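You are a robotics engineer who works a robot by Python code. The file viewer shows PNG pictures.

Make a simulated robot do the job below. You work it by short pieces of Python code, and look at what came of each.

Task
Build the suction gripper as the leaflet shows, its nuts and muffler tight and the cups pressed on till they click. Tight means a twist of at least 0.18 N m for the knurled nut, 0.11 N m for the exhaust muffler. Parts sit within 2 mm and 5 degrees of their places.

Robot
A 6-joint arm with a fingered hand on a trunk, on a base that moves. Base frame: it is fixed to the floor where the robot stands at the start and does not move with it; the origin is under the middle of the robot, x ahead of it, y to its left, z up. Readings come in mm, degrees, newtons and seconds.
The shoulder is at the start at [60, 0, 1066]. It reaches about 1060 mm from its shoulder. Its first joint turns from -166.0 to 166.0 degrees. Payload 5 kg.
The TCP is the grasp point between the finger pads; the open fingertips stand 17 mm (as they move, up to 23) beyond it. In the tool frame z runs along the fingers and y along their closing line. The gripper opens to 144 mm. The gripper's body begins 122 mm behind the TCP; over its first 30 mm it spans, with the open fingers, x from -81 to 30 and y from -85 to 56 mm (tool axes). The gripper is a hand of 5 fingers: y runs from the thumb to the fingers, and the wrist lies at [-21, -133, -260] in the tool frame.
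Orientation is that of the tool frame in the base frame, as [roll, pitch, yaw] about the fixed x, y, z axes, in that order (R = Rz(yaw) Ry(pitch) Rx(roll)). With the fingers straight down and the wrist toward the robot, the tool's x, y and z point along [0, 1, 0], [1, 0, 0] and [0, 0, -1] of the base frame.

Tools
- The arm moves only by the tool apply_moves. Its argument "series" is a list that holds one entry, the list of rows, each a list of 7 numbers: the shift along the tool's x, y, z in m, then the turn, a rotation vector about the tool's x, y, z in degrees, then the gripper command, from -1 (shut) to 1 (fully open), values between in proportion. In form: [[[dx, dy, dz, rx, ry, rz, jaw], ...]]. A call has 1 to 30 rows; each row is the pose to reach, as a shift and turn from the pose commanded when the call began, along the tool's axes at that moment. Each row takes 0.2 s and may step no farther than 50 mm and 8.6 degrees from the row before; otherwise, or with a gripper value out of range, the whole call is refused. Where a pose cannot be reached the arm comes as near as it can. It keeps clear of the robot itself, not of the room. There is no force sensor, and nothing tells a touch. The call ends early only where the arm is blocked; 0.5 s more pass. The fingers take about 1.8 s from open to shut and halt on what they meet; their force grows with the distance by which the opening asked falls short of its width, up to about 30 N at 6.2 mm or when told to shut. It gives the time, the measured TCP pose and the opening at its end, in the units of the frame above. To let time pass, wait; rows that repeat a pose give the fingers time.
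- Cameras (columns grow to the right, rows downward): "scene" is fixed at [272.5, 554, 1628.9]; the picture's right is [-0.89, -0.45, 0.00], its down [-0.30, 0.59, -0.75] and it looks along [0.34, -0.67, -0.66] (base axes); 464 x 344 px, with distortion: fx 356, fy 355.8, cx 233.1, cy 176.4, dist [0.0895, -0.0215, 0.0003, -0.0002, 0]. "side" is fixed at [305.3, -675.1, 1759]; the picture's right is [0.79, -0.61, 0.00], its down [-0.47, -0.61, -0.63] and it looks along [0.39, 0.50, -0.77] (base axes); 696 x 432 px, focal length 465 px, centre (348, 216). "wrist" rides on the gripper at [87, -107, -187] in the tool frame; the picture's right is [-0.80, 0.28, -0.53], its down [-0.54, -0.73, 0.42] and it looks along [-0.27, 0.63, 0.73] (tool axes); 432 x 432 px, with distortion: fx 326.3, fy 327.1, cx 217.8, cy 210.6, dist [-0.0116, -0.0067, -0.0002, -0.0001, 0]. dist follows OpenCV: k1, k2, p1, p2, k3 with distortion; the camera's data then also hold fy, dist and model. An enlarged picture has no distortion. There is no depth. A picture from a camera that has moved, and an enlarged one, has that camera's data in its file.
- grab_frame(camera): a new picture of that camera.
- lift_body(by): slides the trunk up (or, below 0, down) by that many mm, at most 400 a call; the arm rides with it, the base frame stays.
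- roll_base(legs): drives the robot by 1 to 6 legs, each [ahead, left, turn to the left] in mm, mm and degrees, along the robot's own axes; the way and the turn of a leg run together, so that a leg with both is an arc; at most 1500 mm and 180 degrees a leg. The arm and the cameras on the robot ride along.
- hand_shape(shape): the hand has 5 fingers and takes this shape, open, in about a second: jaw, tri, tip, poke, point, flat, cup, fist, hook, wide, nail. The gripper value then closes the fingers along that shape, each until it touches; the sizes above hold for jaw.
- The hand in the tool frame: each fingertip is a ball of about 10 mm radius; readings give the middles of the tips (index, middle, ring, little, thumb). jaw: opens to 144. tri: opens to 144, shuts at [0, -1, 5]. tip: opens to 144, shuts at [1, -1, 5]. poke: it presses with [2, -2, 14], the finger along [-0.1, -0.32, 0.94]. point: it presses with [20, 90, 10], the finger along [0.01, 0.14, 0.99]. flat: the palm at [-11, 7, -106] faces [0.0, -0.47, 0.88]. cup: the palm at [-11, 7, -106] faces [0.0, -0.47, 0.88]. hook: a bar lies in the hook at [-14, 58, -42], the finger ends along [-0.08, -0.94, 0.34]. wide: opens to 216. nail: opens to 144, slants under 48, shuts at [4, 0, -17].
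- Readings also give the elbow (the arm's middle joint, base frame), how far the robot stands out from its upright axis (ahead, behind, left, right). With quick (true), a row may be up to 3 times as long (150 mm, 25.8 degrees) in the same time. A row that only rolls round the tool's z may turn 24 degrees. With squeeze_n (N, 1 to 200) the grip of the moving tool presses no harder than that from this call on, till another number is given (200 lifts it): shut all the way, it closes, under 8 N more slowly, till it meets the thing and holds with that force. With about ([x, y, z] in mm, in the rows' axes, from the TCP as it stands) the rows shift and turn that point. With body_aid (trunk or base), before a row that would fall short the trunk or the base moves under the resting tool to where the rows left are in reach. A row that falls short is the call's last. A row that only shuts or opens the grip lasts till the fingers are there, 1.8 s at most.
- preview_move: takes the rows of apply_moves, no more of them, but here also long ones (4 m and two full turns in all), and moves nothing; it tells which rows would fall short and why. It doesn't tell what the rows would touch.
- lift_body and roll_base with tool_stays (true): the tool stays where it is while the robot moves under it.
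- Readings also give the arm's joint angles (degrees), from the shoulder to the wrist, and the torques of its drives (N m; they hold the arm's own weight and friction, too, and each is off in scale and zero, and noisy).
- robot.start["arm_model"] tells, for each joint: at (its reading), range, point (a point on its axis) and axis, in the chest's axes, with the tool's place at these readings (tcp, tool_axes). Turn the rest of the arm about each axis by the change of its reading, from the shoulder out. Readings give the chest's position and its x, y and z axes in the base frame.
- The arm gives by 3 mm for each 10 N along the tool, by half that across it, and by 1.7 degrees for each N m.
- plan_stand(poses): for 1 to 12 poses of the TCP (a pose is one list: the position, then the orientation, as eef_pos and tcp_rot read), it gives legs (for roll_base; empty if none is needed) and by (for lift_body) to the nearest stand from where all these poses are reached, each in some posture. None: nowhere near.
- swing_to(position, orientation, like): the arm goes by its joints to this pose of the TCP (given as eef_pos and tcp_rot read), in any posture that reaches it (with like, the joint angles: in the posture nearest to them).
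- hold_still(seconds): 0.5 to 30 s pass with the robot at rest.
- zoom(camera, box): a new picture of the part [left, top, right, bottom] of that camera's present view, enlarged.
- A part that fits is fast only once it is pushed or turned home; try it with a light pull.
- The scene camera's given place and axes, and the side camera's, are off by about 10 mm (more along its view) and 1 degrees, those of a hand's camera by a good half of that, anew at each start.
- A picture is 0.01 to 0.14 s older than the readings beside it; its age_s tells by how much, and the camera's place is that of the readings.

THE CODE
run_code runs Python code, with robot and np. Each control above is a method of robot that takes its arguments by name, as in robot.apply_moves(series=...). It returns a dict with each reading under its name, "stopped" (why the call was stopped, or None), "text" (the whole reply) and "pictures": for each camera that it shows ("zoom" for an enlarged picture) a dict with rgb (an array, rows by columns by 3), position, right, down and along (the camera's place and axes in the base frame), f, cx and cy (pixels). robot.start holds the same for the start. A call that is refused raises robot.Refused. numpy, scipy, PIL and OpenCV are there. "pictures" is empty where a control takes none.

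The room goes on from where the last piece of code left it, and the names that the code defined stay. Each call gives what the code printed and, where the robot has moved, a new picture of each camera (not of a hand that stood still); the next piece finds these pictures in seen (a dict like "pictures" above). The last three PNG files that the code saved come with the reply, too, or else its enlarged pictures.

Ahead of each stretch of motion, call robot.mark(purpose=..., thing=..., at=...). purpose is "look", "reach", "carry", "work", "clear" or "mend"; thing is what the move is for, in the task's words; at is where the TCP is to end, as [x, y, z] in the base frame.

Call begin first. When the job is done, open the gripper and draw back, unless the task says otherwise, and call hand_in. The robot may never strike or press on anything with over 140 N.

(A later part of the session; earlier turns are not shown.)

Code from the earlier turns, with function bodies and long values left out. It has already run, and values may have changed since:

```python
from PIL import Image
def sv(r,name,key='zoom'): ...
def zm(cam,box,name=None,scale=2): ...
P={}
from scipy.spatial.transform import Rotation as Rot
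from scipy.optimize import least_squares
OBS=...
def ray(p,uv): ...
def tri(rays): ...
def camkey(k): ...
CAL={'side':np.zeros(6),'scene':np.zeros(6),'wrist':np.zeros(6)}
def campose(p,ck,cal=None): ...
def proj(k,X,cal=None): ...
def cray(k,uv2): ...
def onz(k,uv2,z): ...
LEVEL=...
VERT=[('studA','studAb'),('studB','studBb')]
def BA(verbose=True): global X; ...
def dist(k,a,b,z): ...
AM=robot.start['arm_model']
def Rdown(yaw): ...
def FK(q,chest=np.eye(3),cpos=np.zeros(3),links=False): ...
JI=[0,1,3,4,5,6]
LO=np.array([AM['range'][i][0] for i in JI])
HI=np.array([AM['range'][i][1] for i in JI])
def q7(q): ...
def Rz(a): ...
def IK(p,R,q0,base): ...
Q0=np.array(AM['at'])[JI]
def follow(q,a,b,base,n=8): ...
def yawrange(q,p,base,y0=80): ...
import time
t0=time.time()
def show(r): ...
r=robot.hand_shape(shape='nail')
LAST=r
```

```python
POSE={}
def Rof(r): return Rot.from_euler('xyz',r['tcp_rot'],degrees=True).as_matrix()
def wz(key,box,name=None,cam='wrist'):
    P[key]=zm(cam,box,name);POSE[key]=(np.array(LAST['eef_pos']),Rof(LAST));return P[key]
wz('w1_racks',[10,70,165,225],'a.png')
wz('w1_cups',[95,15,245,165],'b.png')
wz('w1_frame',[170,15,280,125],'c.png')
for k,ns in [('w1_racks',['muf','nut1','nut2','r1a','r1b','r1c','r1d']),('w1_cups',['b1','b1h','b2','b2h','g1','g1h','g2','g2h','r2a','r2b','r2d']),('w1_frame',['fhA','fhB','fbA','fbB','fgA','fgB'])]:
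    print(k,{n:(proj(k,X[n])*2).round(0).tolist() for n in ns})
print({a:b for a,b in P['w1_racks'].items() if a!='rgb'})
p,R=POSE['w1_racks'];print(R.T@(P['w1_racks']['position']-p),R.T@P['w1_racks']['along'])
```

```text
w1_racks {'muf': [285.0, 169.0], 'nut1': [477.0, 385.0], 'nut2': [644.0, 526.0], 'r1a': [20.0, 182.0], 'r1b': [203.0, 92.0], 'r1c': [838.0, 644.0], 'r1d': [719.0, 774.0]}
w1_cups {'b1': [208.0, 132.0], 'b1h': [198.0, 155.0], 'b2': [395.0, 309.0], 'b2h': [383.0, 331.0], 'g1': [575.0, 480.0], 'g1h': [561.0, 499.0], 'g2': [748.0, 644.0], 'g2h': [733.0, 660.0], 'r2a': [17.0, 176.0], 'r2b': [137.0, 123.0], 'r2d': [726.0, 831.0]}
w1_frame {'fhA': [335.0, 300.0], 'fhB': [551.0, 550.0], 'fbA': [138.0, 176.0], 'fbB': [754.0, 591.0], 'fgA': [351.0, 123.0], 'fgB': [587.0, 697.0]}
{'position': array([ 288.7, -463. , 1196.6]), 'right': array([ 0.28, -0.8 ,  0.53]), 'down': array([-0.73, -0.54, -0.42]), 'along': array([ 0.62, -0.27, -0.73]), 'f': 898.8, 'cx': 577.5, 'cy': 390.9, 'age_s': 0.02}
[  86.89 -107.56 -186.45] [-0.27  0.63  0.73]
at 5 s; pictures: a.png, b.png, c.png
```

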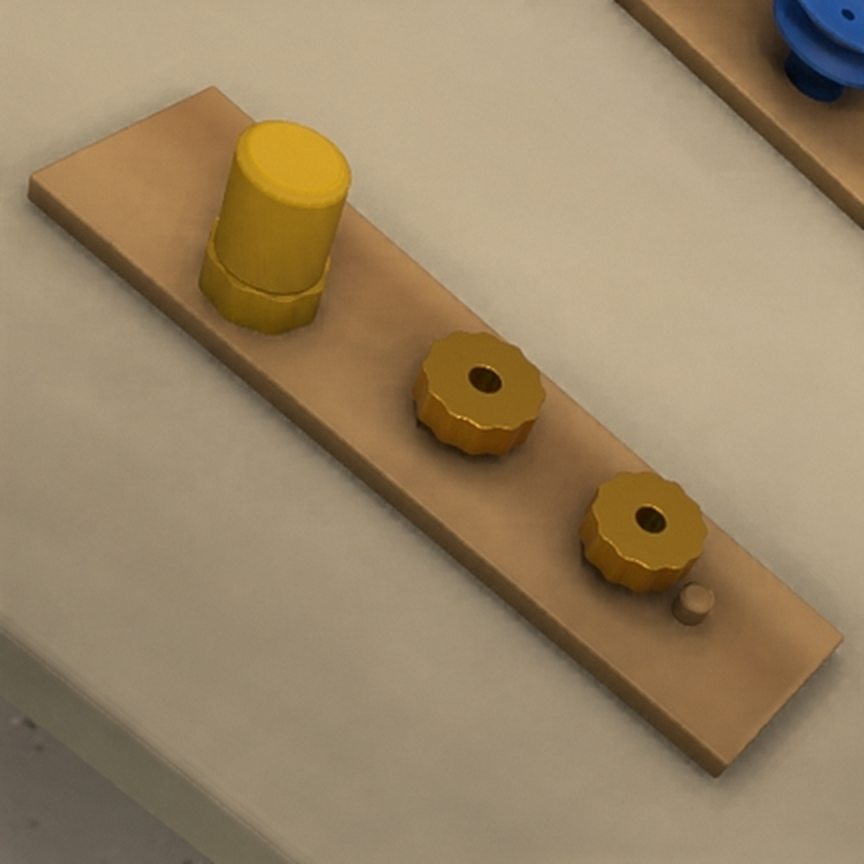

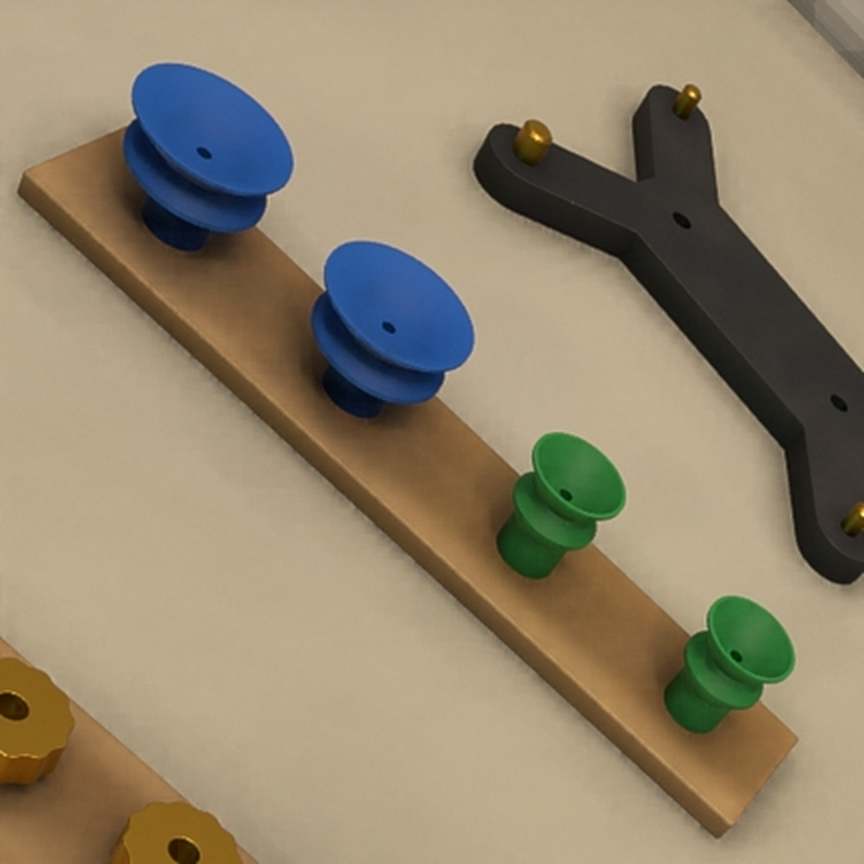

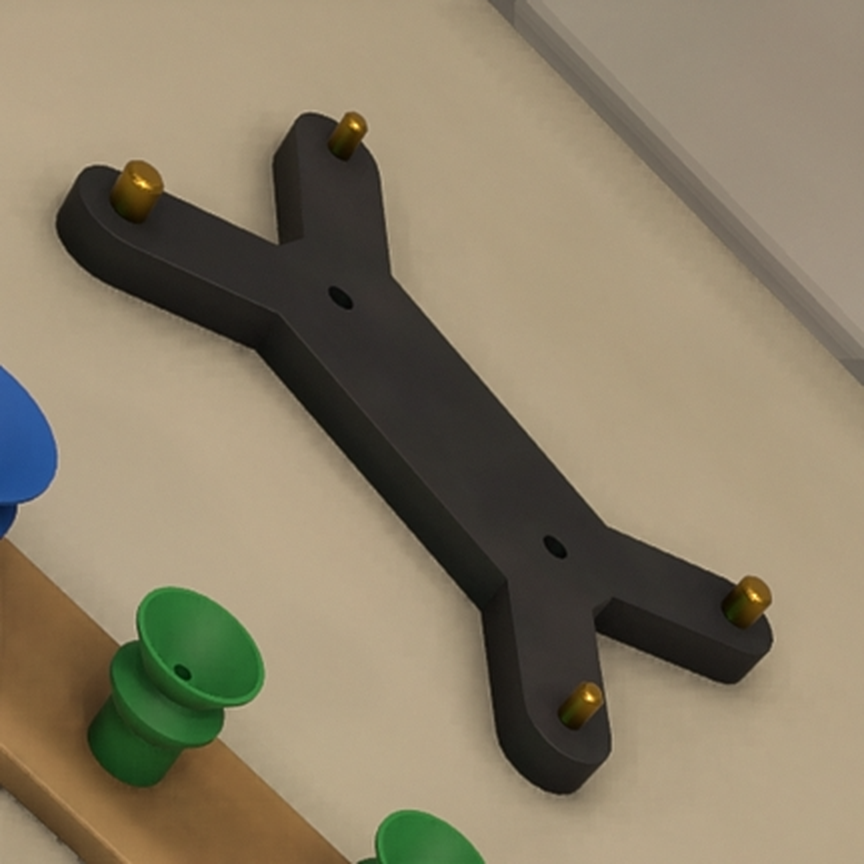

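```python
OBS['w1_racks']=dict(muf=(293,163),nut1=(485,379),nut2=(650.5,519.5),r1a=(29,177),r1b=(214,86),r1c=(844,637),r1d=(722,765))
OBS['w1_cups']=dict(b1=(213,129),b1h=(204.5,152.5),b2=(399,305.5),b2h=(389,327),g1=(579,476),g1h=(565.5,494.5),g2=(751,640),g2h=(736,656),r2a=(23,173),r2d=(728,824))
OBS['w1_frame']=dict(fhA=(340.5,297.5),fhB=(555,547),fbA=(143,172),fbB=(755,585),fgA=(354,119),fgB=(590,690))
ST={}  # per wrist station pose correction (about TCP, base axes)
TC=np.array([87,-107,-187.])
def station(k): return k.split('_')[0]
def campose(p,ck,cal=None,k=None,st=None):
    c=(cal or CAL)[ck]
    R=np.array([p['right'],p['down'],p['along']]).T
    U,_,Vt=np.linalg.svd(R);R=U@Vt
    o=p['position']+R@c[:3];R2=R@Rot.from_rotvec(np.radians(c[3:])).as_matrix()
    s=(ST if st is None else st).get(station(k)) if k else None
    if s is not None:
        tcp=p['position']+R@np.array([0.5,47.5,227.5]);dR=Rot.from_rotvec(np.radians(s[3:])).as_matrix()
        o=tcp+s[:3]+dR@(o-tcp);R2=dR@R2
    return o,R2
def proj(k,X,cal=None,st=None):
    p=P[k];o,R=campose(p,camkey(k),cal,k,st)
    c=(np.asarray(X,float)-o)@R
    return np.stack([p['cx']+p['f']*c[...,0]/c[...,2],p['cy']+p['f']*c[...,1]/c[...,2]],-1)
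def cray(k,uv2):
    p=P[k];o,R=campose(p,camkey(k),k=k)
    d=R@np.array([(uv2[0]/2-p['cx'])/p['f'],(uv2[1]/2-p['cy'])/p['f'],1]);return o,d/np.linalg.norm(d)
SIGST=np.array([.35,.35,.35,.08,.08,.08])
def BA(verbose=(),):
    global X
    names=[n for n in sorted({n for o in OBS.values() for n in o}) if sum(n in o for o in OBS.values())>1]
    sts=sorted({station(k) for k in OBS if camkey(k)=='wrist'});ns_=len(sts);b=18+6*ns_
    x0=np.concatenate([CAL['side'],CAL['scene'],CAL['wrist']]+[ST.get(s,np.zeros(6)) for s in sts]+[tri([cray(k,o[n]) for k,o in OBS.items() if n in o])[0] for n in names])
    idx={n:i for i,n in enumerate(names)}
    pre=[(k,[idx[n] for n in o if n in idx],np.array([o[n] for n in o if n in idx])/2) for k,o in OBS.items() if any(n in idx for n in o)]
    def res(x):
        cal={'side':x[:6],'scene':x[6:12],'wrist':x[12:18]};Xs=x[b:].reshape(-1,3);r=[]
        st={s:x[18+6*i:24+6*i] for i,s in enumerate(sts)}
        for k,ii,uv in pre: r.append(((proj(k,Xs[ii],cal,st)-uv)/0.5).ravel())
        for c,s in(('side',1),('scene',1),('wrist',.55)):
            r.append(cal[c]/(s*np.array([6,6,10,.6,.6,.6])))
        for s in sts: r.append(st[s]/SIGST)
        for g in LEVEL:
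            z=np.array([Xs[idx[n],2] for n in g if n in idx]);r.append((z-z.mean())/0.15)
        for a,c in VERT: r.append((Xs[idx[a],:2]-Xs[idx[c],:2])/0.2)
        return np.concatenate(r)
    s=least_squares(res,x0,loss='soft_l1',f_scale=2,x_scale='jac',max_nfev=25)
    CAL['side'],CAL['scene'],CAL['wrist']=s.x[:6],s.x[6:12],s.x[12:18]
    for i,k in enumerate(sts): ST[k]=s.x[18+6*i:24+6*i]
    X={n:s.x[b+3*i:b+3+3*i] for n,i in idx.items()}
    sd=np.sqrt(np.diag(np.linalg.inv(s.jac.T@s.jac)))
    print(CAL,'cost',round(s.cost,1),'sd wrist',sd[12:18]);print(ST)
    for n in verbose: print(n,X[n],sd[b+3*idx[n]:b+3+3*idx[n]],[(k[:7],np.round(proj(k,X[n])*2-o[n],1).tolist()) for k,o in OBS.items() if n in o])
BA(['bore','filt','nut1','gc'])

CMD=[np.array([395.5,-550.3,1010.0]),Rof(LAST)];JAW=[1.0]
def jawof(g): return float(np.clip(g/72-1,-1,1))
def rows_for(poses):
    p0,R0=CMD;rows=[]
    for p,R,j in poses:
        rows.append([*(R0.T@(p-p0)/1000),*np.degrees(Rot.from_matrix(R0.T@R).as_rotvec()),float(j)])
    return [[float(v) for v in r] for r in rows]
def send(poses,**kw):
    global LAST
    r=robot.apply_moves(series=[rows_for(poses)],**kw);LAST=r
    CMD[0],CMD[1]=poses[-1][0].copy(),poses[-1][1].copy();JAW[0]=poses[-1][2]
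    if r['stopped']: print('STOPPED',r['text'])
    return r
from scipy.interpolate import PchipInterpolator
def plan(wps,v=40,w=7,ease=True):
    # wps: (pos, R or yaw or None, jaw or None); smooth path through them
    ps=[CMD[0]];Rs=[CMD[1]];js=[JAW[0]]
    for p,R,j in wps:
        ps.append(np.array(p,float));Rs.append(Rs[-1] if R is None else (Rdown(R) if np.isscalar(R) else R));js.append(js[-1] if j is None else j)
    rv=np.array([np.degrees(Rot.from_matrix(Rs[0].T@R).as_rotvec()) for R in Rs])
    V=np.c_[np.array(ps),rv,js]
    d=np.maximum(np.maximum(np.linalg.norm(np.diff(V[:,:3],axis=0),axis=1)/v,np.linalg.norm(np.diff(V[:,3:6],axis=0),axis=1)/w),1e-3)
    s=np.r_[0,np.cumsum(d)];f=PchipInterpolator(s,V)
    ss=np.linspace(0,s[-1],400);W=f(ss)
    L=np.r_[0,np.cumsum(np.maximum(np.maximum(np.linalg.norm(np.diff(W[:,:3],axis=0),axis=1)/v,np.linalg.norm(np.diff(W[:,3:6],axis=0),axis=1)/w),1e-9))]
    n=max(1,int(np.ceil(L[-1]+(2 if ease and L[-1]>1 else 0)-1e-6)))
    wt=np.array([min(1,(i+1)/3,(n-i)/3) for i in range(n)]) if ease else np.ones(n)
    u=np.cumsum(wt)/wt.sum()*L[-1];W=f(np.interp(u,L,ss))
    return [(x[:3],Rs[0]@Rot.from_rotvec(np.radians(x[3:6])).as_matrix(),float(np.clip(x[6],-1,1))) for x in W]
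def go(wps,v=40,w=7,ease=True,**kw):
    ps=plan(wps,v,w,ease)
    for i in range(0,len(ps),30):
        r=send(ps[i:i+30],**kw)
        if r['stopped']:break
    rep(r);return r
def rep(r):
    e=np.array(r['eef_pos'])-CMD[0];er=np.degrees(Rot.from_matrix(Rof(r)@CMD[1].T).as_rotvec())
    print('t',r['time'],'pos',r['eef_pos'],'rot',r['tcp_rot'],'gap',r['finger_gap'],'err',e,er,'tips',r['fingertips'][0],r['fingertips'][4],'stop',r['stopped'])
    print('    q',r['joint angles'],'tau',r['joint torques'],'chest',r['chest position'])
r=go([([560,-150,1010],85,jawof(62))])
```

```text
{'side': array([10.57, -0.51, -7.  ,  0.54, -0.45, -0.13]), 'scene': array([ 1.75,  0.25, -2.4 ,  0.05, -0.22, -1.4 ]), 'wrist': array([-2.1 ,  0.24, -1.46,  0.22, -0.  , -0.03])} cost 42.7 sd wrist [2.95 2.69 4.24 0.11 0.11 0.12]
{'w0': array([ 0.18,  0.09,  0.05,  0.01, -0.03, -0.01]), 'w1': array([-0.19, -0.07, -0.06, -0.01,  0.02,  0.01])}
bore [ 685.51 -104.06  920.62] [3.72 3.31 3.89] [('side_bo', [-0.3, 0.0]), ('scene_b', [-0.5, 0.5]), ('w0_body', [0.3, 0.6])]
filt [720.87 315.18 868.02] [4.1  3.72 4.19] [('side_fi', [-0.0, 0.1]), ('scene_f', [-0.0, -0.0])]
nut1 [ 552.36 -404.25  873.23] [3.6  3.19 3.89] [('side_ra', [0.2, -0.0]), ('scene_r', [-0.2, -0.1]), ('w0_rack', [0.2, 0.1]), ('w1_rack', [-0.4, 0.2])]
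gc [1051.66 -230.46  854.26] [4.31 3.64 4.18] [('side_ga', [-0.3, -0.4]), ('w0_gask', [0.4, 0.3])]
t 6.2 pos [445.6, -424.1, 1009.8] rot [180.0, 0.0, 88.1] gap 115.4 err [-114.4 -274.1   -0.2] [-0.  -0.   3.1] tips [0.1, 69.0, 6.3] [-0.3, -69.0, 4.4] stop None
    q [72.7, -24.1, 0.0, 123.0, 12.3, 85.1, -105.0] tau [0.0, -9.58, 0.3, -17.2, 2.41, 0.65, -0.05] chest [162.8, -152.8, 955.8]
at 6 s; pictures: scene, wrist, side
```

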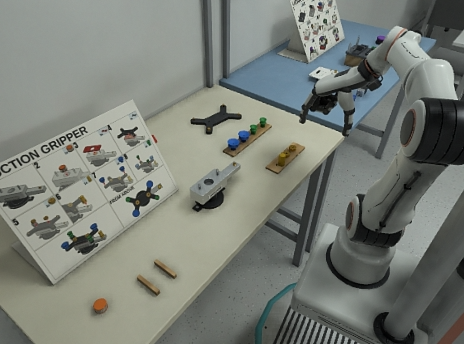

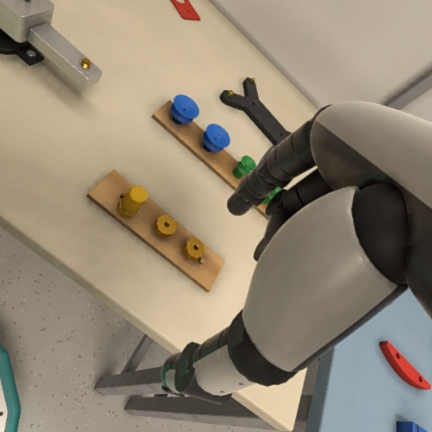

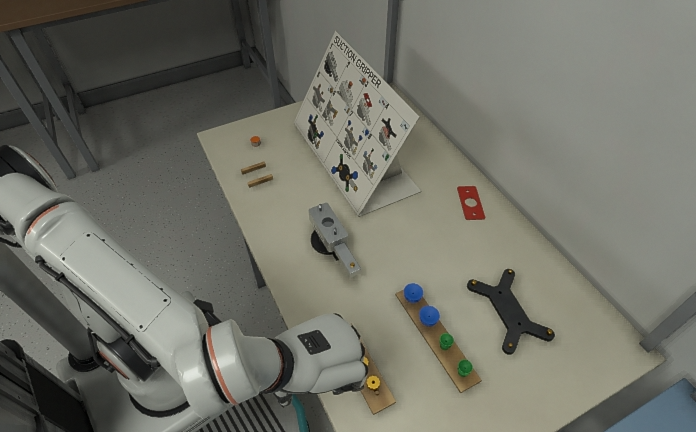

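```python
print(LAST['text'])
```

```text
time: 6.2
eef_pos: [445.6, -424.1, 1009.8]
tcp_rot: [180.0, 0.0, 88.1]
finger_gap: 115.4
shape: nail
fingertips: [[0.1, 69.0, 6.3], [-12.4, -5.7, -67.3], [-35.5, -10.2, -78.9], [-52.0, -11.9, -87.7], [-0.3, -69.0, 4.4]]
joint angles: [72.7, -24.1, 0.0, 123.0, 12.3, 85.1, -105.0]
joint torques: [0.0, -9.58, 0.3, -17.2, 2.41, 0.65, -0.05]
elbow: [189.9, -49.4, 1293.5]
out of reach, approached as far as the arm can: row 5 (row 5: the arm would meet the robot's body; short by 23.0 mm and 0.0 degrees)
joints allow a turn about the tool's z of: [0.0, -60.0]
trunk travel left (down, up): [-365.0, 225.0]
robot x, y, heading: [165.7, -153.3, -0.8]
stands out: [367.0, 319.0, 319.0, 361.0]
chest position: [162.8, -152.8, 955.8]
chest axes: [[1.0, -0.0072, 0.0001], [0.0072, 1.0, 0.0001], [-0.0001, -0.0001, 1.0]]
at 6 s; pictures: none, as the robot has not moved
```

```python
def resync():
    CMD[0]=np.array(LAST['eef_pos']);CMD[1]=Rof(LAST)
resync();JAW[0]=jawof(115.4)
def pv(wps):
    ps=[(np.array(p,float),Rdown(R) if np.isscalar(R) else R,0.) for p,R in wps]
    try: t=robot.preview_move(series=[rows_for(ps)])['text']
    except robot.Refused as e: t='REFUSED '+str(e)
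    return t
via=[([600,-400,1010],85)]
for nm,w in [('bore',[([685,-104,1000],80),([685,-104,930],80)]),('A',[([692,-65,1000],80),([692,-65,940],80)]),('B',[([678,-143,1000],80),([678,-143,940],80)]),('port',[([663,-226,1000],80),([663,-226,920],80)]),
  ('greenB',[([620,-160,1000],80),([620,-160,940],80)]),('blueA',[([640,-10,1000],80),([640,-10,940],80)]),('muf',[([550,-356,1000],80),([550,-356,885],80)]),('muf100',[([550,-356,1000],110),([550,-356,885],110)]),('nut',[([552,-404,1000],80),([552,-404,870],80)]),
  ('filt',[([660,-150,1010],80),([721,315,1000],90),([721,315,865],90)]),('gask',[([1050,-300,1000],55),([1051,-230,860],55)])]:
    print(nm,pv(via+w))
```

```text
bore every row is in reach
fingertips at the last pose, as now bent (base frame): [[754.0, -116.0, 925.0], [679.0, -116.0, 998.0], [670.0, -137.0, 1010.0], [665.0, -153.0, 1019.0], [618.0, -92.0, 927.0]]
A every row is in reach
fingertips at the last pose, as now bent (base frame): [[761.0, -77.0, 935.0], [686.0, -77.0, 1008.0], [677.0, -98.0, 1020.0], [672.0, -114.0, 1029.0], [625.0, -53.0, 937.0]]
B every row is in reach
fingertips at the last pose, as now bent (base frame): [[747.0, -155.0, 935.0], [672.0, -155.0, 1008.0], [663.0, -176.0, 1020.0], [658.0, -192.0, 1029.0], [611.0, -131.0, 937.0]]
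port every row is in reach
fingertips at the last pose, as now bent (base frame): [[732.0, -238.0, 915.0], [657.0, -238.0, 988.0], [648.0, -259.0, 1000.0], [643.0, -276.0, 1009.0], [596.0, -214.0, 917.0]]
greenB would fall short: row 2, 3 (row 2: the arm would meet the robot's body; short by 154.0 mm and 3.0 degrees; another posture of the arm reaches the last pose; with body_aid the robot looks for a place from which the rows are in reach)
fingertips at the last pose, as now bent (base frame): [[689.0, -172.0, 935.0], [614.0, -172.0, 1008.0], [605.0, -193.0, 1020.0], [600.0, -210.0, 1029.0], [553.0, -149.0, 937.0]]
blueA would fall short: row 2, 3 (row 2: the arm would meet the robot's body; short by 188.0 mm and 3.0 degrees; another posture of the arm reaches the last pose; with body_aid the robot looks for a place from which the rows are in reach)
fingertips at the last pose, as now bent (base frame): [[709.0, -22.0, 935.0], [633.0, -22.0, 1008.0], [625.0, -43.0, 1020.0], [620.0, -60.0, 1029.0], [573.0, 1.0, 937.0]]
muf would fall short: row 2, 3 (row 2: the arm would meet the robot's body; short by 16.0 mm and 1.0 degrees; another posture of the arm reaches the last pose; with body_aid the robot looks for a place from which the rows are in reach)
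fingertips at the last pose, as now bent (base frame): [[619.0, -368.0, 880.0], [544.0, -368.0, 953.0], [535.0, -389.0, 965.0], [530.0, -406.0, 974.0], [483.0, -345.0, 882.0]]
muf100 every row is in reach
fingertips at the last pose, as now bent (base frame): [[616.0, -333.0, 880.0], [551.0, -370.0, 953.0], [554.0, -393.0, 965.0], [558.0, -410.0, 974.0], [486.0, -380.0, 882.0]]
nut every row is in reach
fingertips at the last pose, as now bent (base frame): [[621.0, -416.0, 865.0], [546.0, -416.0, 938.0], [537.0, -437.0, 950.0], [532.0, -454.0, 959.0], [485.0, -393.0, 867.0]]
filt every row is in reach
fingertips at the last pose, as now bent (base frame): [[790.0, 315.0, 860.0], [716.0, 302.0, 933.0], [711.0, 280.0, 945.0], [709.0, 263.0, 954.0], [652.0, 315.0, 862.0]]
gask would fall short: row 2 (row 2: the arm is stretched; short by 6.0 mm and 0.0 degrees; another posture of the arm reaches the last pose; with body_aid the robot looks for a place from which the rows are in reach)
fingertips at the last pose, as now bent (base frame): [[1108.0, -269.0, 855.0], [1040.0, -238.0, 928.0], [1024.0, -253.0, 940.0], [1012.0, -266.0, 949.0], [995.0, -190.0, 857.0]]
at 6 s; pictures: scene, wrist, side
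```

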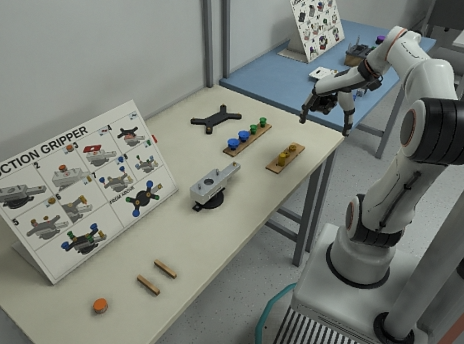

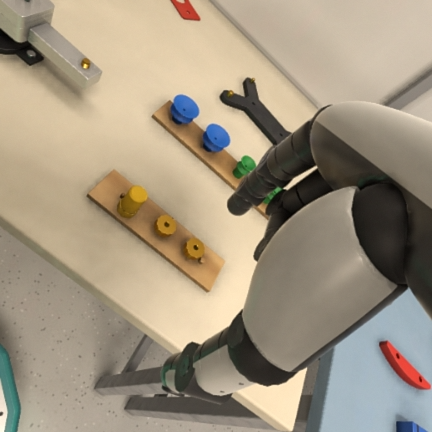

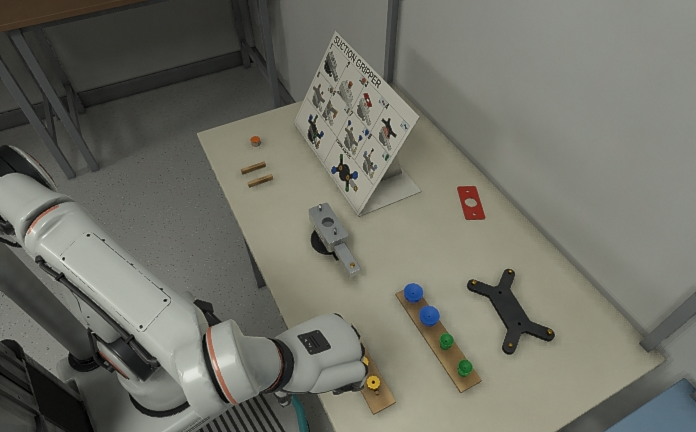

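```python
wz('w2_racks',[82,155,228,301],'a.png')
wz('w2_body',[0,0,110,110],'b.png')
wz('w2_cups',[148,65,288,205],'c.png')
def gop(wps,v=40,w=7,ease=True,**kw):
    ps=plan(wps,v,w,ease)
    sub=ps if len(ps)<=30 else [ps[int(i)] for i in np.linspace(0,len(ps)-1,30)]
    t=robot.preview_move(series=[rows_for(sub)])['text']
    if not t.startswith('every row is in reach'):
        print('NOT MOVED:',t);return None
    return go(wps,v,w,ease,**kw)
r=gop([([590,-330,1010],85,None),([675,-160,1010],82,jawof(62))])
```

```text
NOT MOVED: would fall short: row 1, 2, 3, 4, 5, 6, 7, 8, 9, 10, 11, 12 (row 1: the arm would meet the robot's body; short by 11.0 mm and 0.0 degrees; another posture of the arm reaches the last pose; with body_aid the robot looks for a place from which the rows are in reach)
fingertips at the last pose, as now bent (base frame): [[744.0, -170.0, 1005.0], [669.0, -173.0, 1078.0], [661.0, -194.0, 1090.0], [657.0, -210.0, 1099.0], [607.0, -151.0, 1007.0]]
at 6 s; pictures: scene, wrist, side, a.png, b.png, c.png
```

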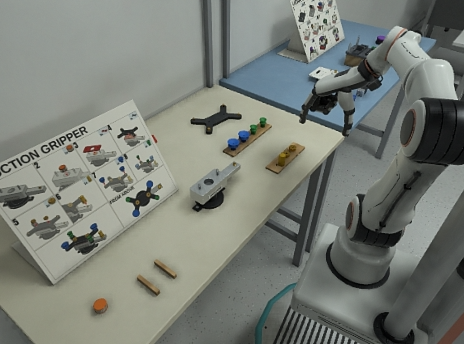

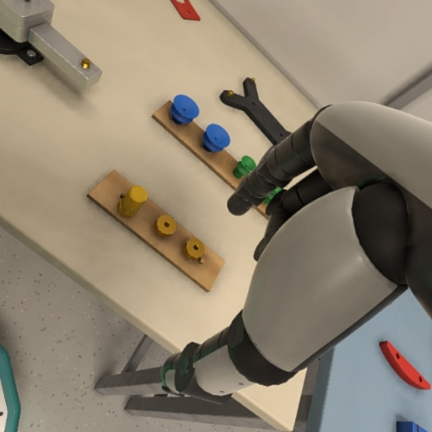

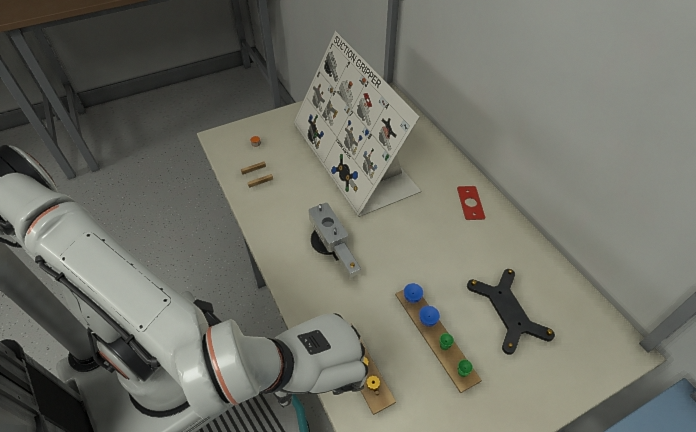

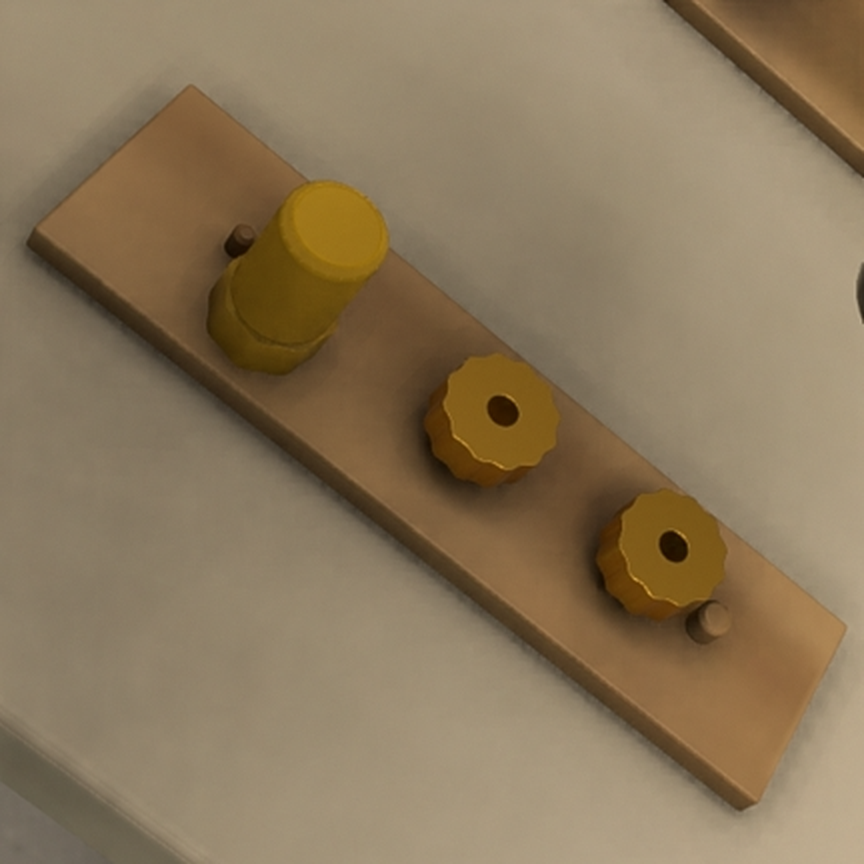

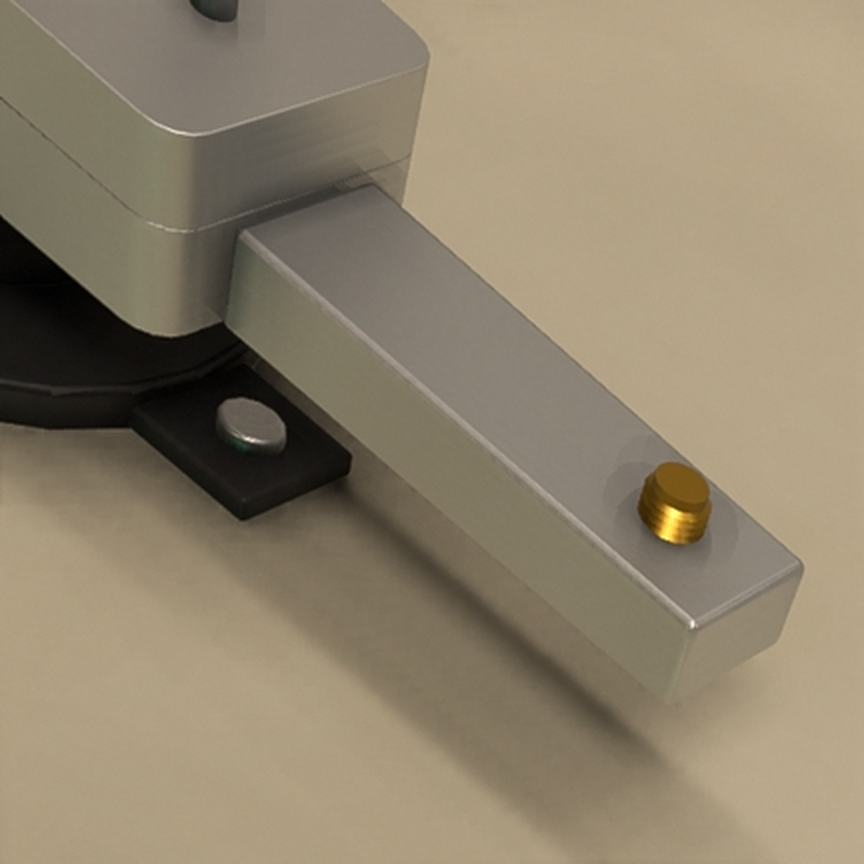

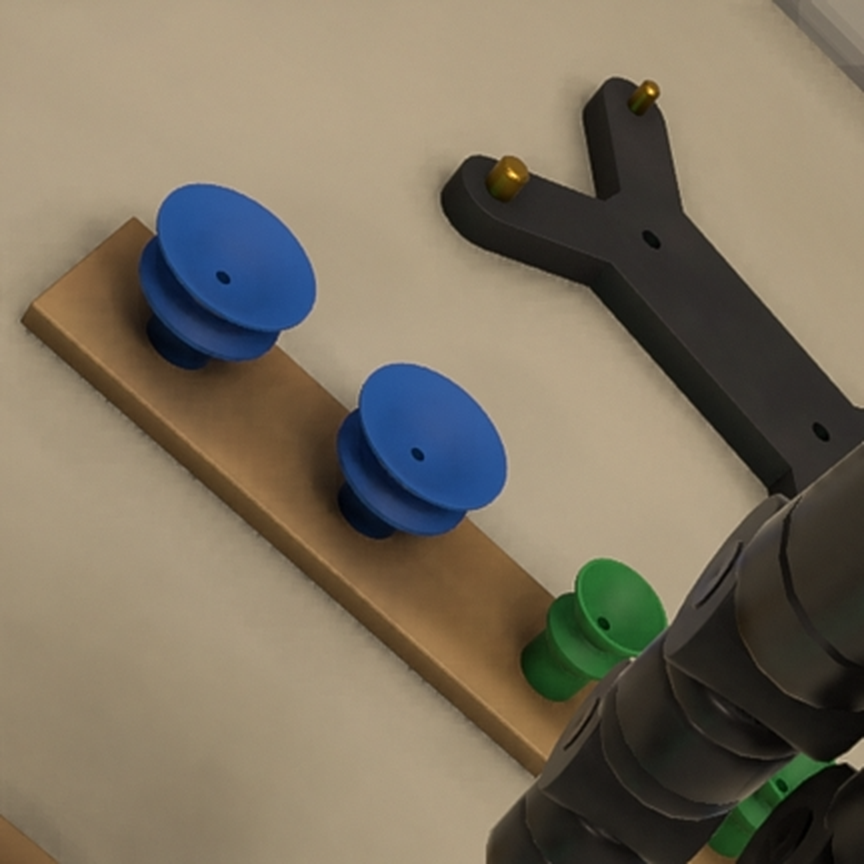

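```python
OBS['w2_racks']=dict(muf=(335,229),nut1=(503,410),nut2=(674,546),r1a=(35,229),r1b=(191,85),r1c=(847,627),r1d=(756,803))
OBS['w2_body']=dict(port=(682,485),exL=(693,628),exR=(803,567))
OBS['w2_cups']=dict(b1=(236,257),b1h=(223,277),b2=(432.5,437),b2h=(418,454.5),g1h=(603,623.5),r2a=(32,304),r2b=(135,217),fhA=(652,239),fhB=(821.5,431.5),fbA=(513,167),fgA=(652,87))
r=gop([([560,-405,1010],86,None),([660,-280,1010],84,None),([685,-160,1010],82,jawof(62))])
```

```text
t 9.3 pos [687.7, -161.8, 1010.8] rot [179.9, 0.1, 81.9] gap 66.4 err [ 2.7 -1.8  0.8] [-0.11 -0.09 -0.1 ] tips [-0.1, 41.4, -4.2] [1.3, -47.0, 1.6] stop None
    q [1.6, -19.9, 0.0, 119.8, -18.7, 50.4, -4.4] tau [-0.19, -12.71, 0.44, -18.76, -0.2, -2.06, -0.09] chest [163.5, -151.6, 954.3]
at 9 s; pictures: scene, wrist, side
```

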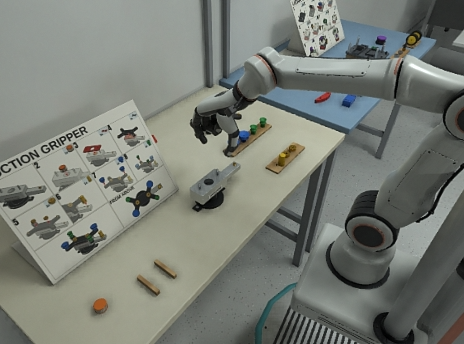

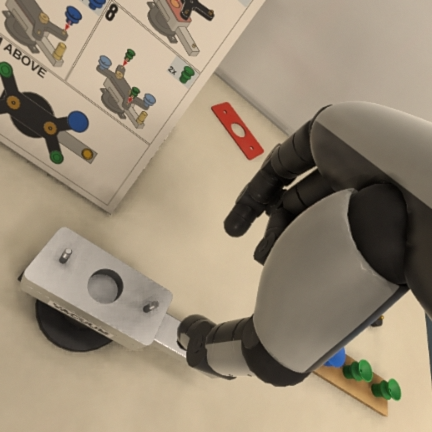

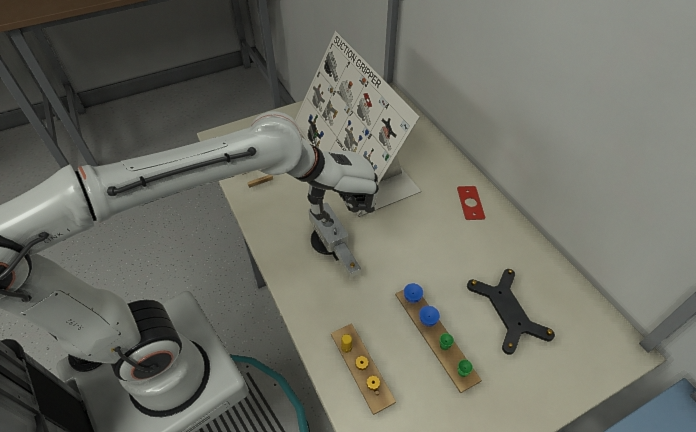

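```python
wz('w3_body',[45,225,175,355],'a.png')
wz('w3_gasket',[200,92,275,167],'b.png')
wz('w3_leaf',[0,0,220,220],'c.png')
wz('w3_green',[330,345,410,425],'d.png')
```

```text
at 9 s; pictures: b.png, c.png, d.png
```

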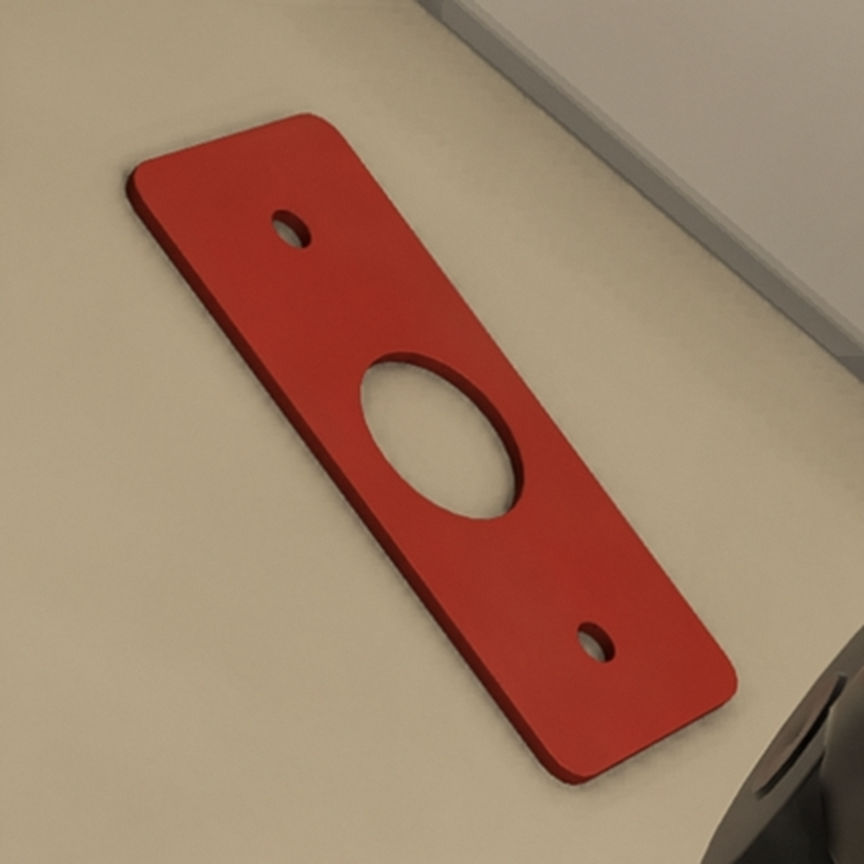

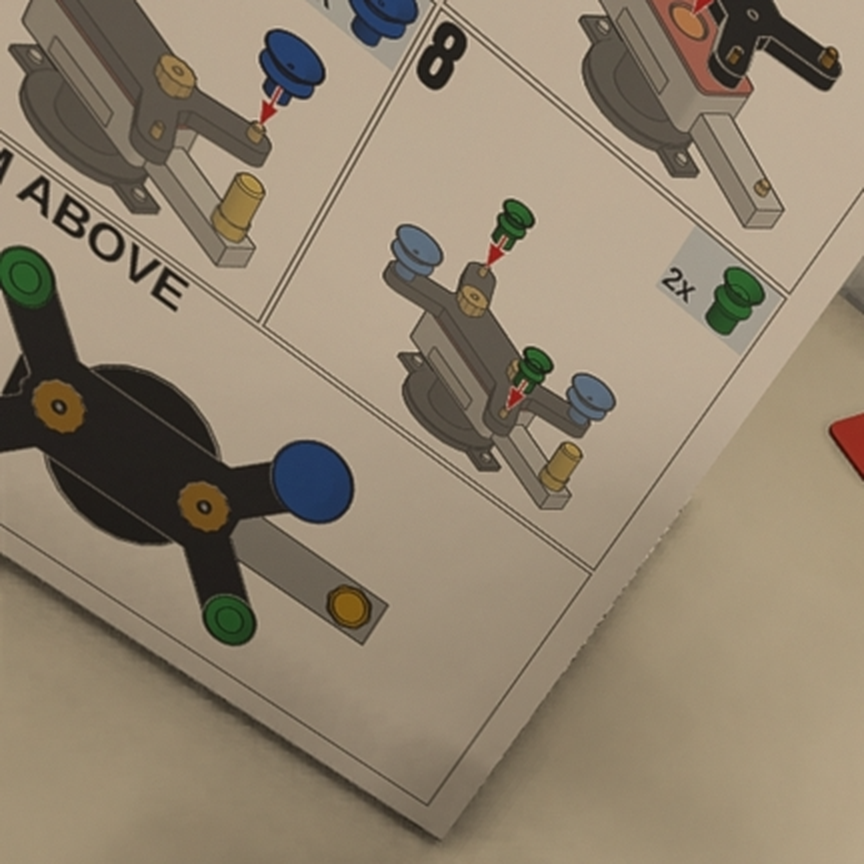

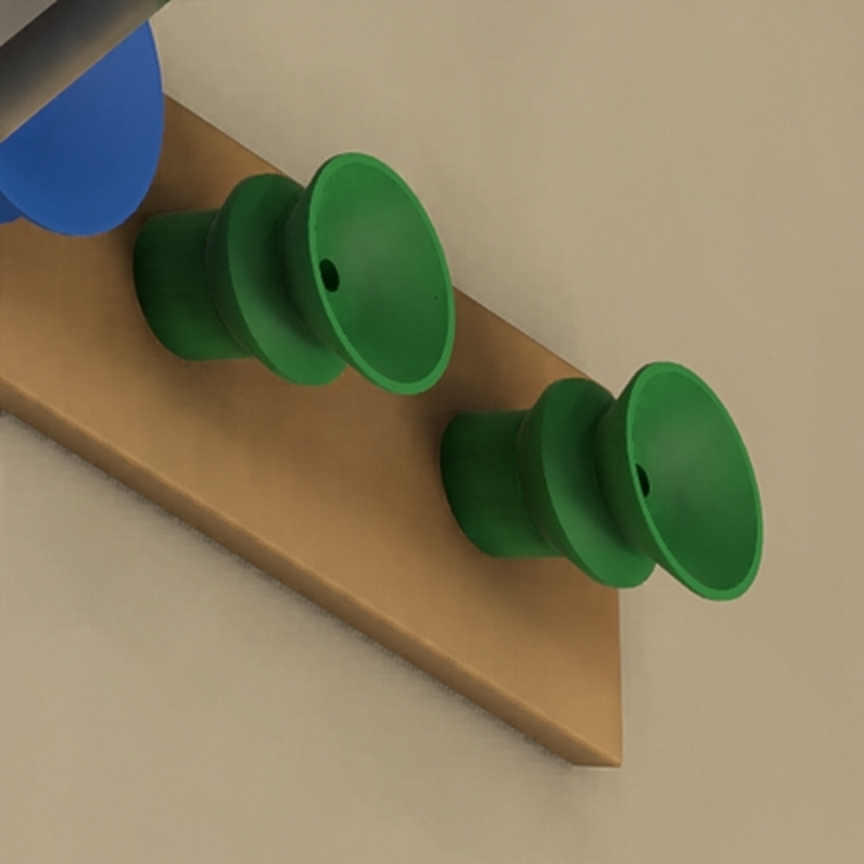

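View /workdir/runs/start0/a.png

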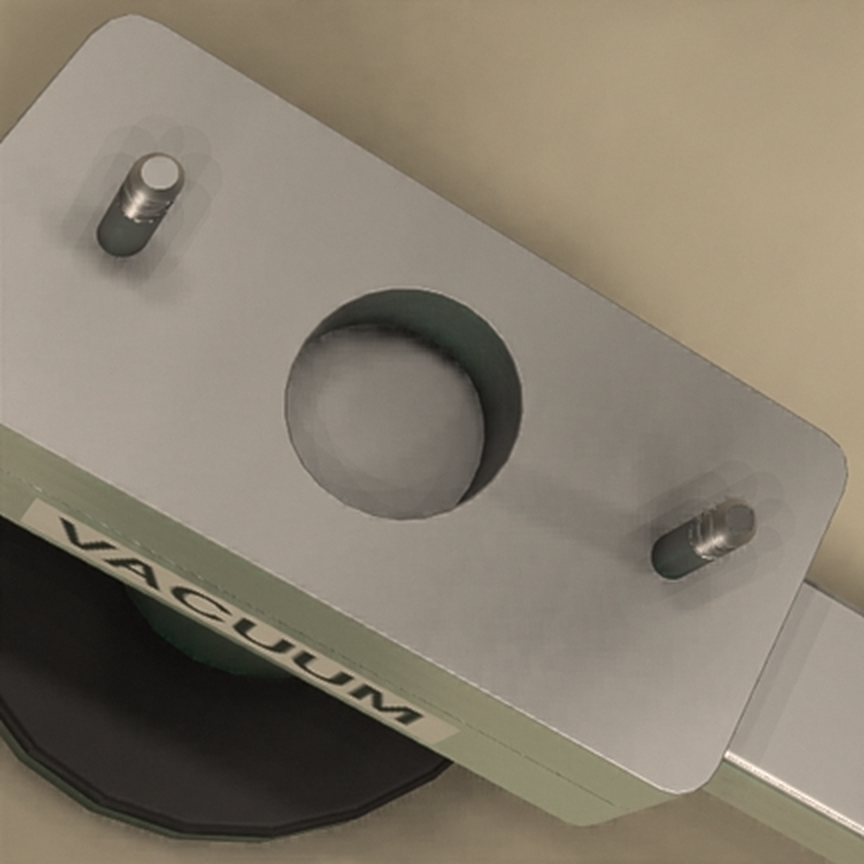

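```python
wz('w3_f',[150,180,330,390],'a.png')
P['scene_f']=zm('scene',[178,100,256,160],'b.png')
P['side_f']=zm('side',[290,170,406,242],'c.png')
```

```text
at 9 s; pictures: a.png, b.png, c.png
```

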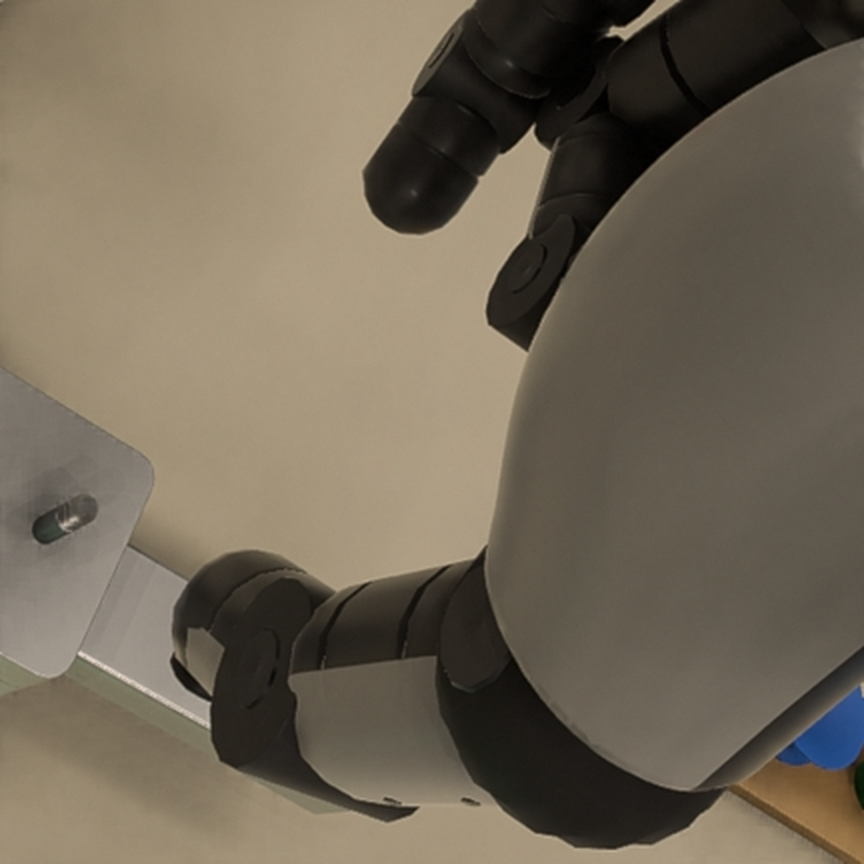

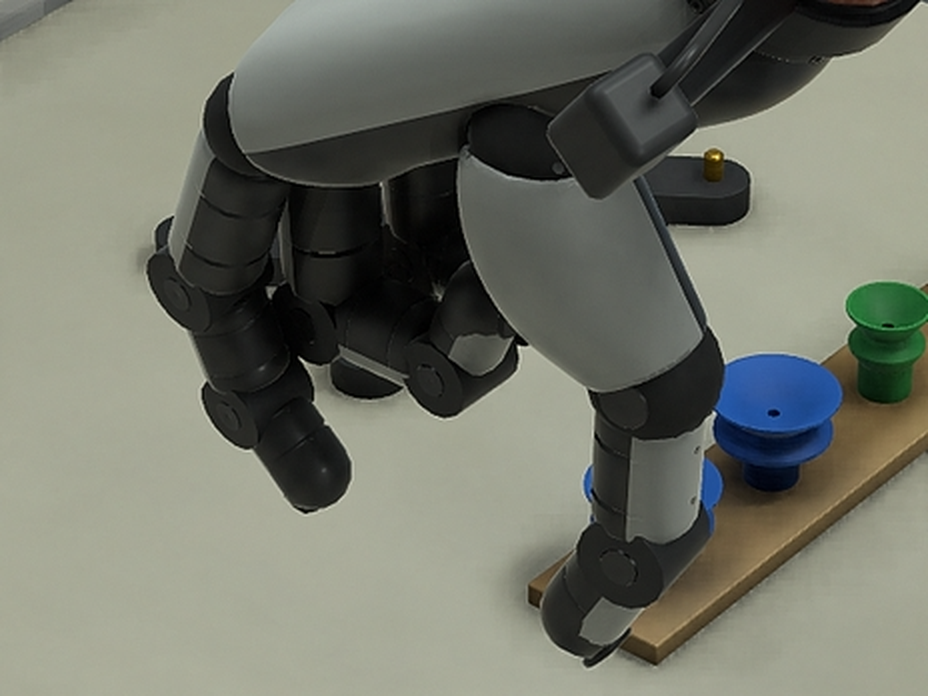

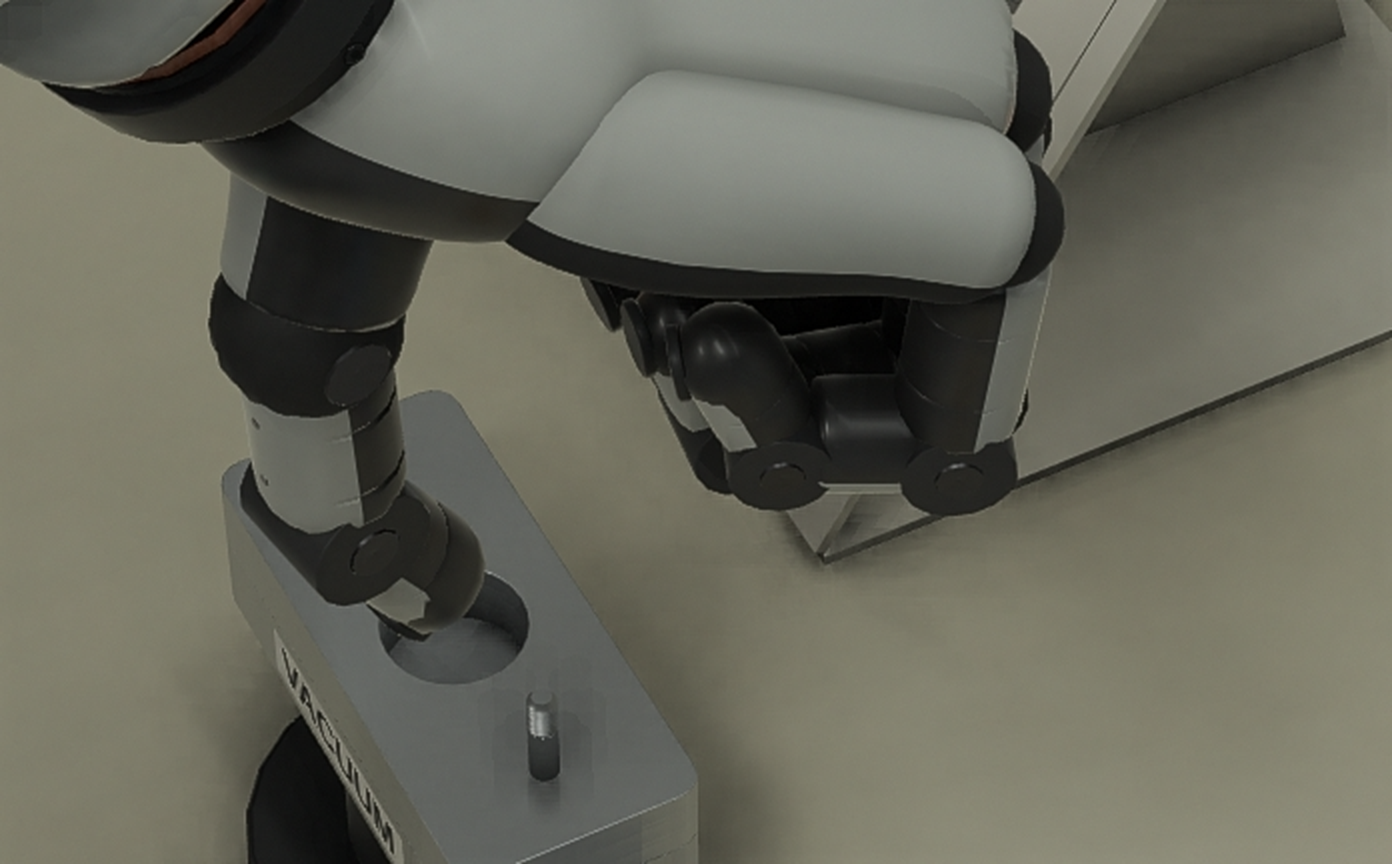

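```python
OBS['w3_body']=dict(studA=(159.5,172),studB=(739.5,518),bore=(403.5,403.5),studAb=(121,233),studBb=(673,556))
OBS['w3_gasket']=dict(ghA=(291.5,228.5),ghB=(596.5,642),gc=(441,433))
OBS['w3_green']=dict(g1=(381,273),g1h=(329.5,276),g2=(694,481))
BA(['bore','studA','studB','filt','nut1','gc','ghA','ghB','g1'])
```

```text
{'side': array([10.11, -0.01, -7.22,  0.56, -0.45, -0.12]), 'scene': array([ 1.51,  0.5 , -3.73,  0.02, -0.21, -1.41]), 'wrist': array([-2.14,  0.43, -2.06,  0.18, -0.05, -0.04])} cost 63.3 sd wrist [2.84 2.55 3.98 0.08 0.08 0.07]
{'w0': array([ 0.2 ,  0.17, -0.15,  0.  , -0.06,  0.01]), 'w1': array([-0.12, -0.06, -0.23, -0.02,  0.02,  0.02]), 'w2': array([-0.12, -0.15,  0.74,  0.1 , -0.01, -0.06]), 'w3': array([ 0.03,  0.07, -0.15, -0.07,  0.05,  0.04])}
bore [ 685.06 -103.35  919.96] [3.05 2.9  3.55] [('side_bo', [-1.8, 0.3]), ('scene_b', [0.5, 1.3]), ('w0_body', [-0.5, 0.9]), ('w3_body', [0.9, -1.3])]
studA [692.35 -64.11 942.  ] [3.05 2.92 3.55] [('side_bo', [0.8, -0.8]), ('scene_b', [0.1, -0.1]), ('w3_body', [-0.6, 0.4])]
studB [ 678.59 -143.08  941.99] [3.03 2.87 3.54] [('side_bo', [0.7, -0.9]), ('scene_b', [-0.2, 0.3]), ('w0_body', [3.0, 0.1]), ('w3_body', [-0.6, 0.9])]
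filt [720.9  316.27 867.3 ] [3.29 3.24 3.73] [('side_fi', [-0.1, 0.1]), ('scene_f', [-0.1, -0.1])]
nut1 [ 552.07 -403.94  872.51] [3.04 2.76 3.54] [('side_ra', [0.0, -0.1]), ('scene_r', [-0.3, -0.1]), ('w0_rack', [0.0, -0.0]), ('w1_rack', [-0.4, 0.3]), ('w2_rack', [0.2, 0.0])]
gc [1052.44 -229.63  853.08] [2.96 2.77 3.68] [('side_ga', [-0.3, -1.1]), ('w0_gask', [-0.1, -0.2]), ('w3_gask', [0.6, 0.4])]
ghA [1074.84 -196.73  853.24] [2.97 2.79 3.69] [('side_ga', [0.3, 0.2]), ('w0_gask', [0.3, 0.3]), ('w3_gask', [-0.6, -0.0])]
ghB [1029.57 -263.    853.2 ] [2.95 2.76 3.68] [('side_ga', [0.1, 0.3]), ('w0_gask', [0.0, -0.1]), ('w3_gask', [-0.2, -0.1])]
g1 [ 712.04 -475.45  889.17] [2.95 2.68 3.58] [('side_cu', [-0.1, 0.4]), ('scene_c', [0.5, -0.0]), ('w0_cups', [0.4, -0.2]), ('w1_cups', [-0.2, 0.0]), ('w3_gree', [-0.2, -0.2])]
at 9 s; pictures: none, as the robot has not moved
```

```python
from PIL import ImageDraw
def tipw(r,i): return np.array(r['eef_pos'])+Rof(r)@np.array(r['fingertips'][i])
def circ(c,rad,n=None,N=72):
    n=np.array([0,0,1.]) if n is None else np.array(n,float)/np.linalg.norm(n)
    a=np.cross(n,[1,0.3,0.1]);a/=np.linalg.norm(a);b=np.cross(n,a);t=np.linspace(0,2*np.pi,N,endpoint=False)
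    return np.array(c)+rad*(np.outer(np.cos(t),a)+np.outer(np.sin(t),b))
def sph(k,c,rad):
    o,_=campose(P[k],camkey(k),k=k);return circ(c,rad,np.array(c)-o)
def ov(k,curves,name,crop=None,scale=2):
    im=Image.fromarray(P[k]['rgb']);im=im.resize((im.width*scale,im.height*scale),Image.LANCZOS);d=ImageDraw.Draw(im)
    cols=['lime','magenta','cyan','red','yellow','white']
    for i,c in enumerate(curves):
        for u,v in np.atleast_2d(proj(k,c))*scale: d.ellipse([u-1.3,v-1.3,u+.3,v+.3],fill=cols[i%6])
    if crop: im=im.crop([int(c*scale/2) for c in crop])
    im.save(name)
R3=LAST
for k,n in [('w3_f','a.png'),('scene_f','b.png'),('side_f','c.png')]:
    ov(k,[sph(k,tipw(R3,i),10) for i in range(5)],n)
    print(k,[(proj(k,tipw(R3,i))*2).round(1) for i in range(5)])
```

```text
w3_f [array([433. , 210.6]), array([695. , 348.8]), array([873.9, 436. ]), array([1024.2,  495.1]), array([260.2, 671.8])]
scene_f [array([337.1, 463.9]), array([513.8, 295.1]), array([583.5, 222.8]), array([632. , 162.7]), array([616.1, 614.8])]
side_f [array([838. , 396.1]), array([634.9, 296.4]), array([674.6, 347.8]), array([712. , 380.6]), array([397. , 597.2])]
at 9 s; pictures: a.png, b.png, c.png
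```

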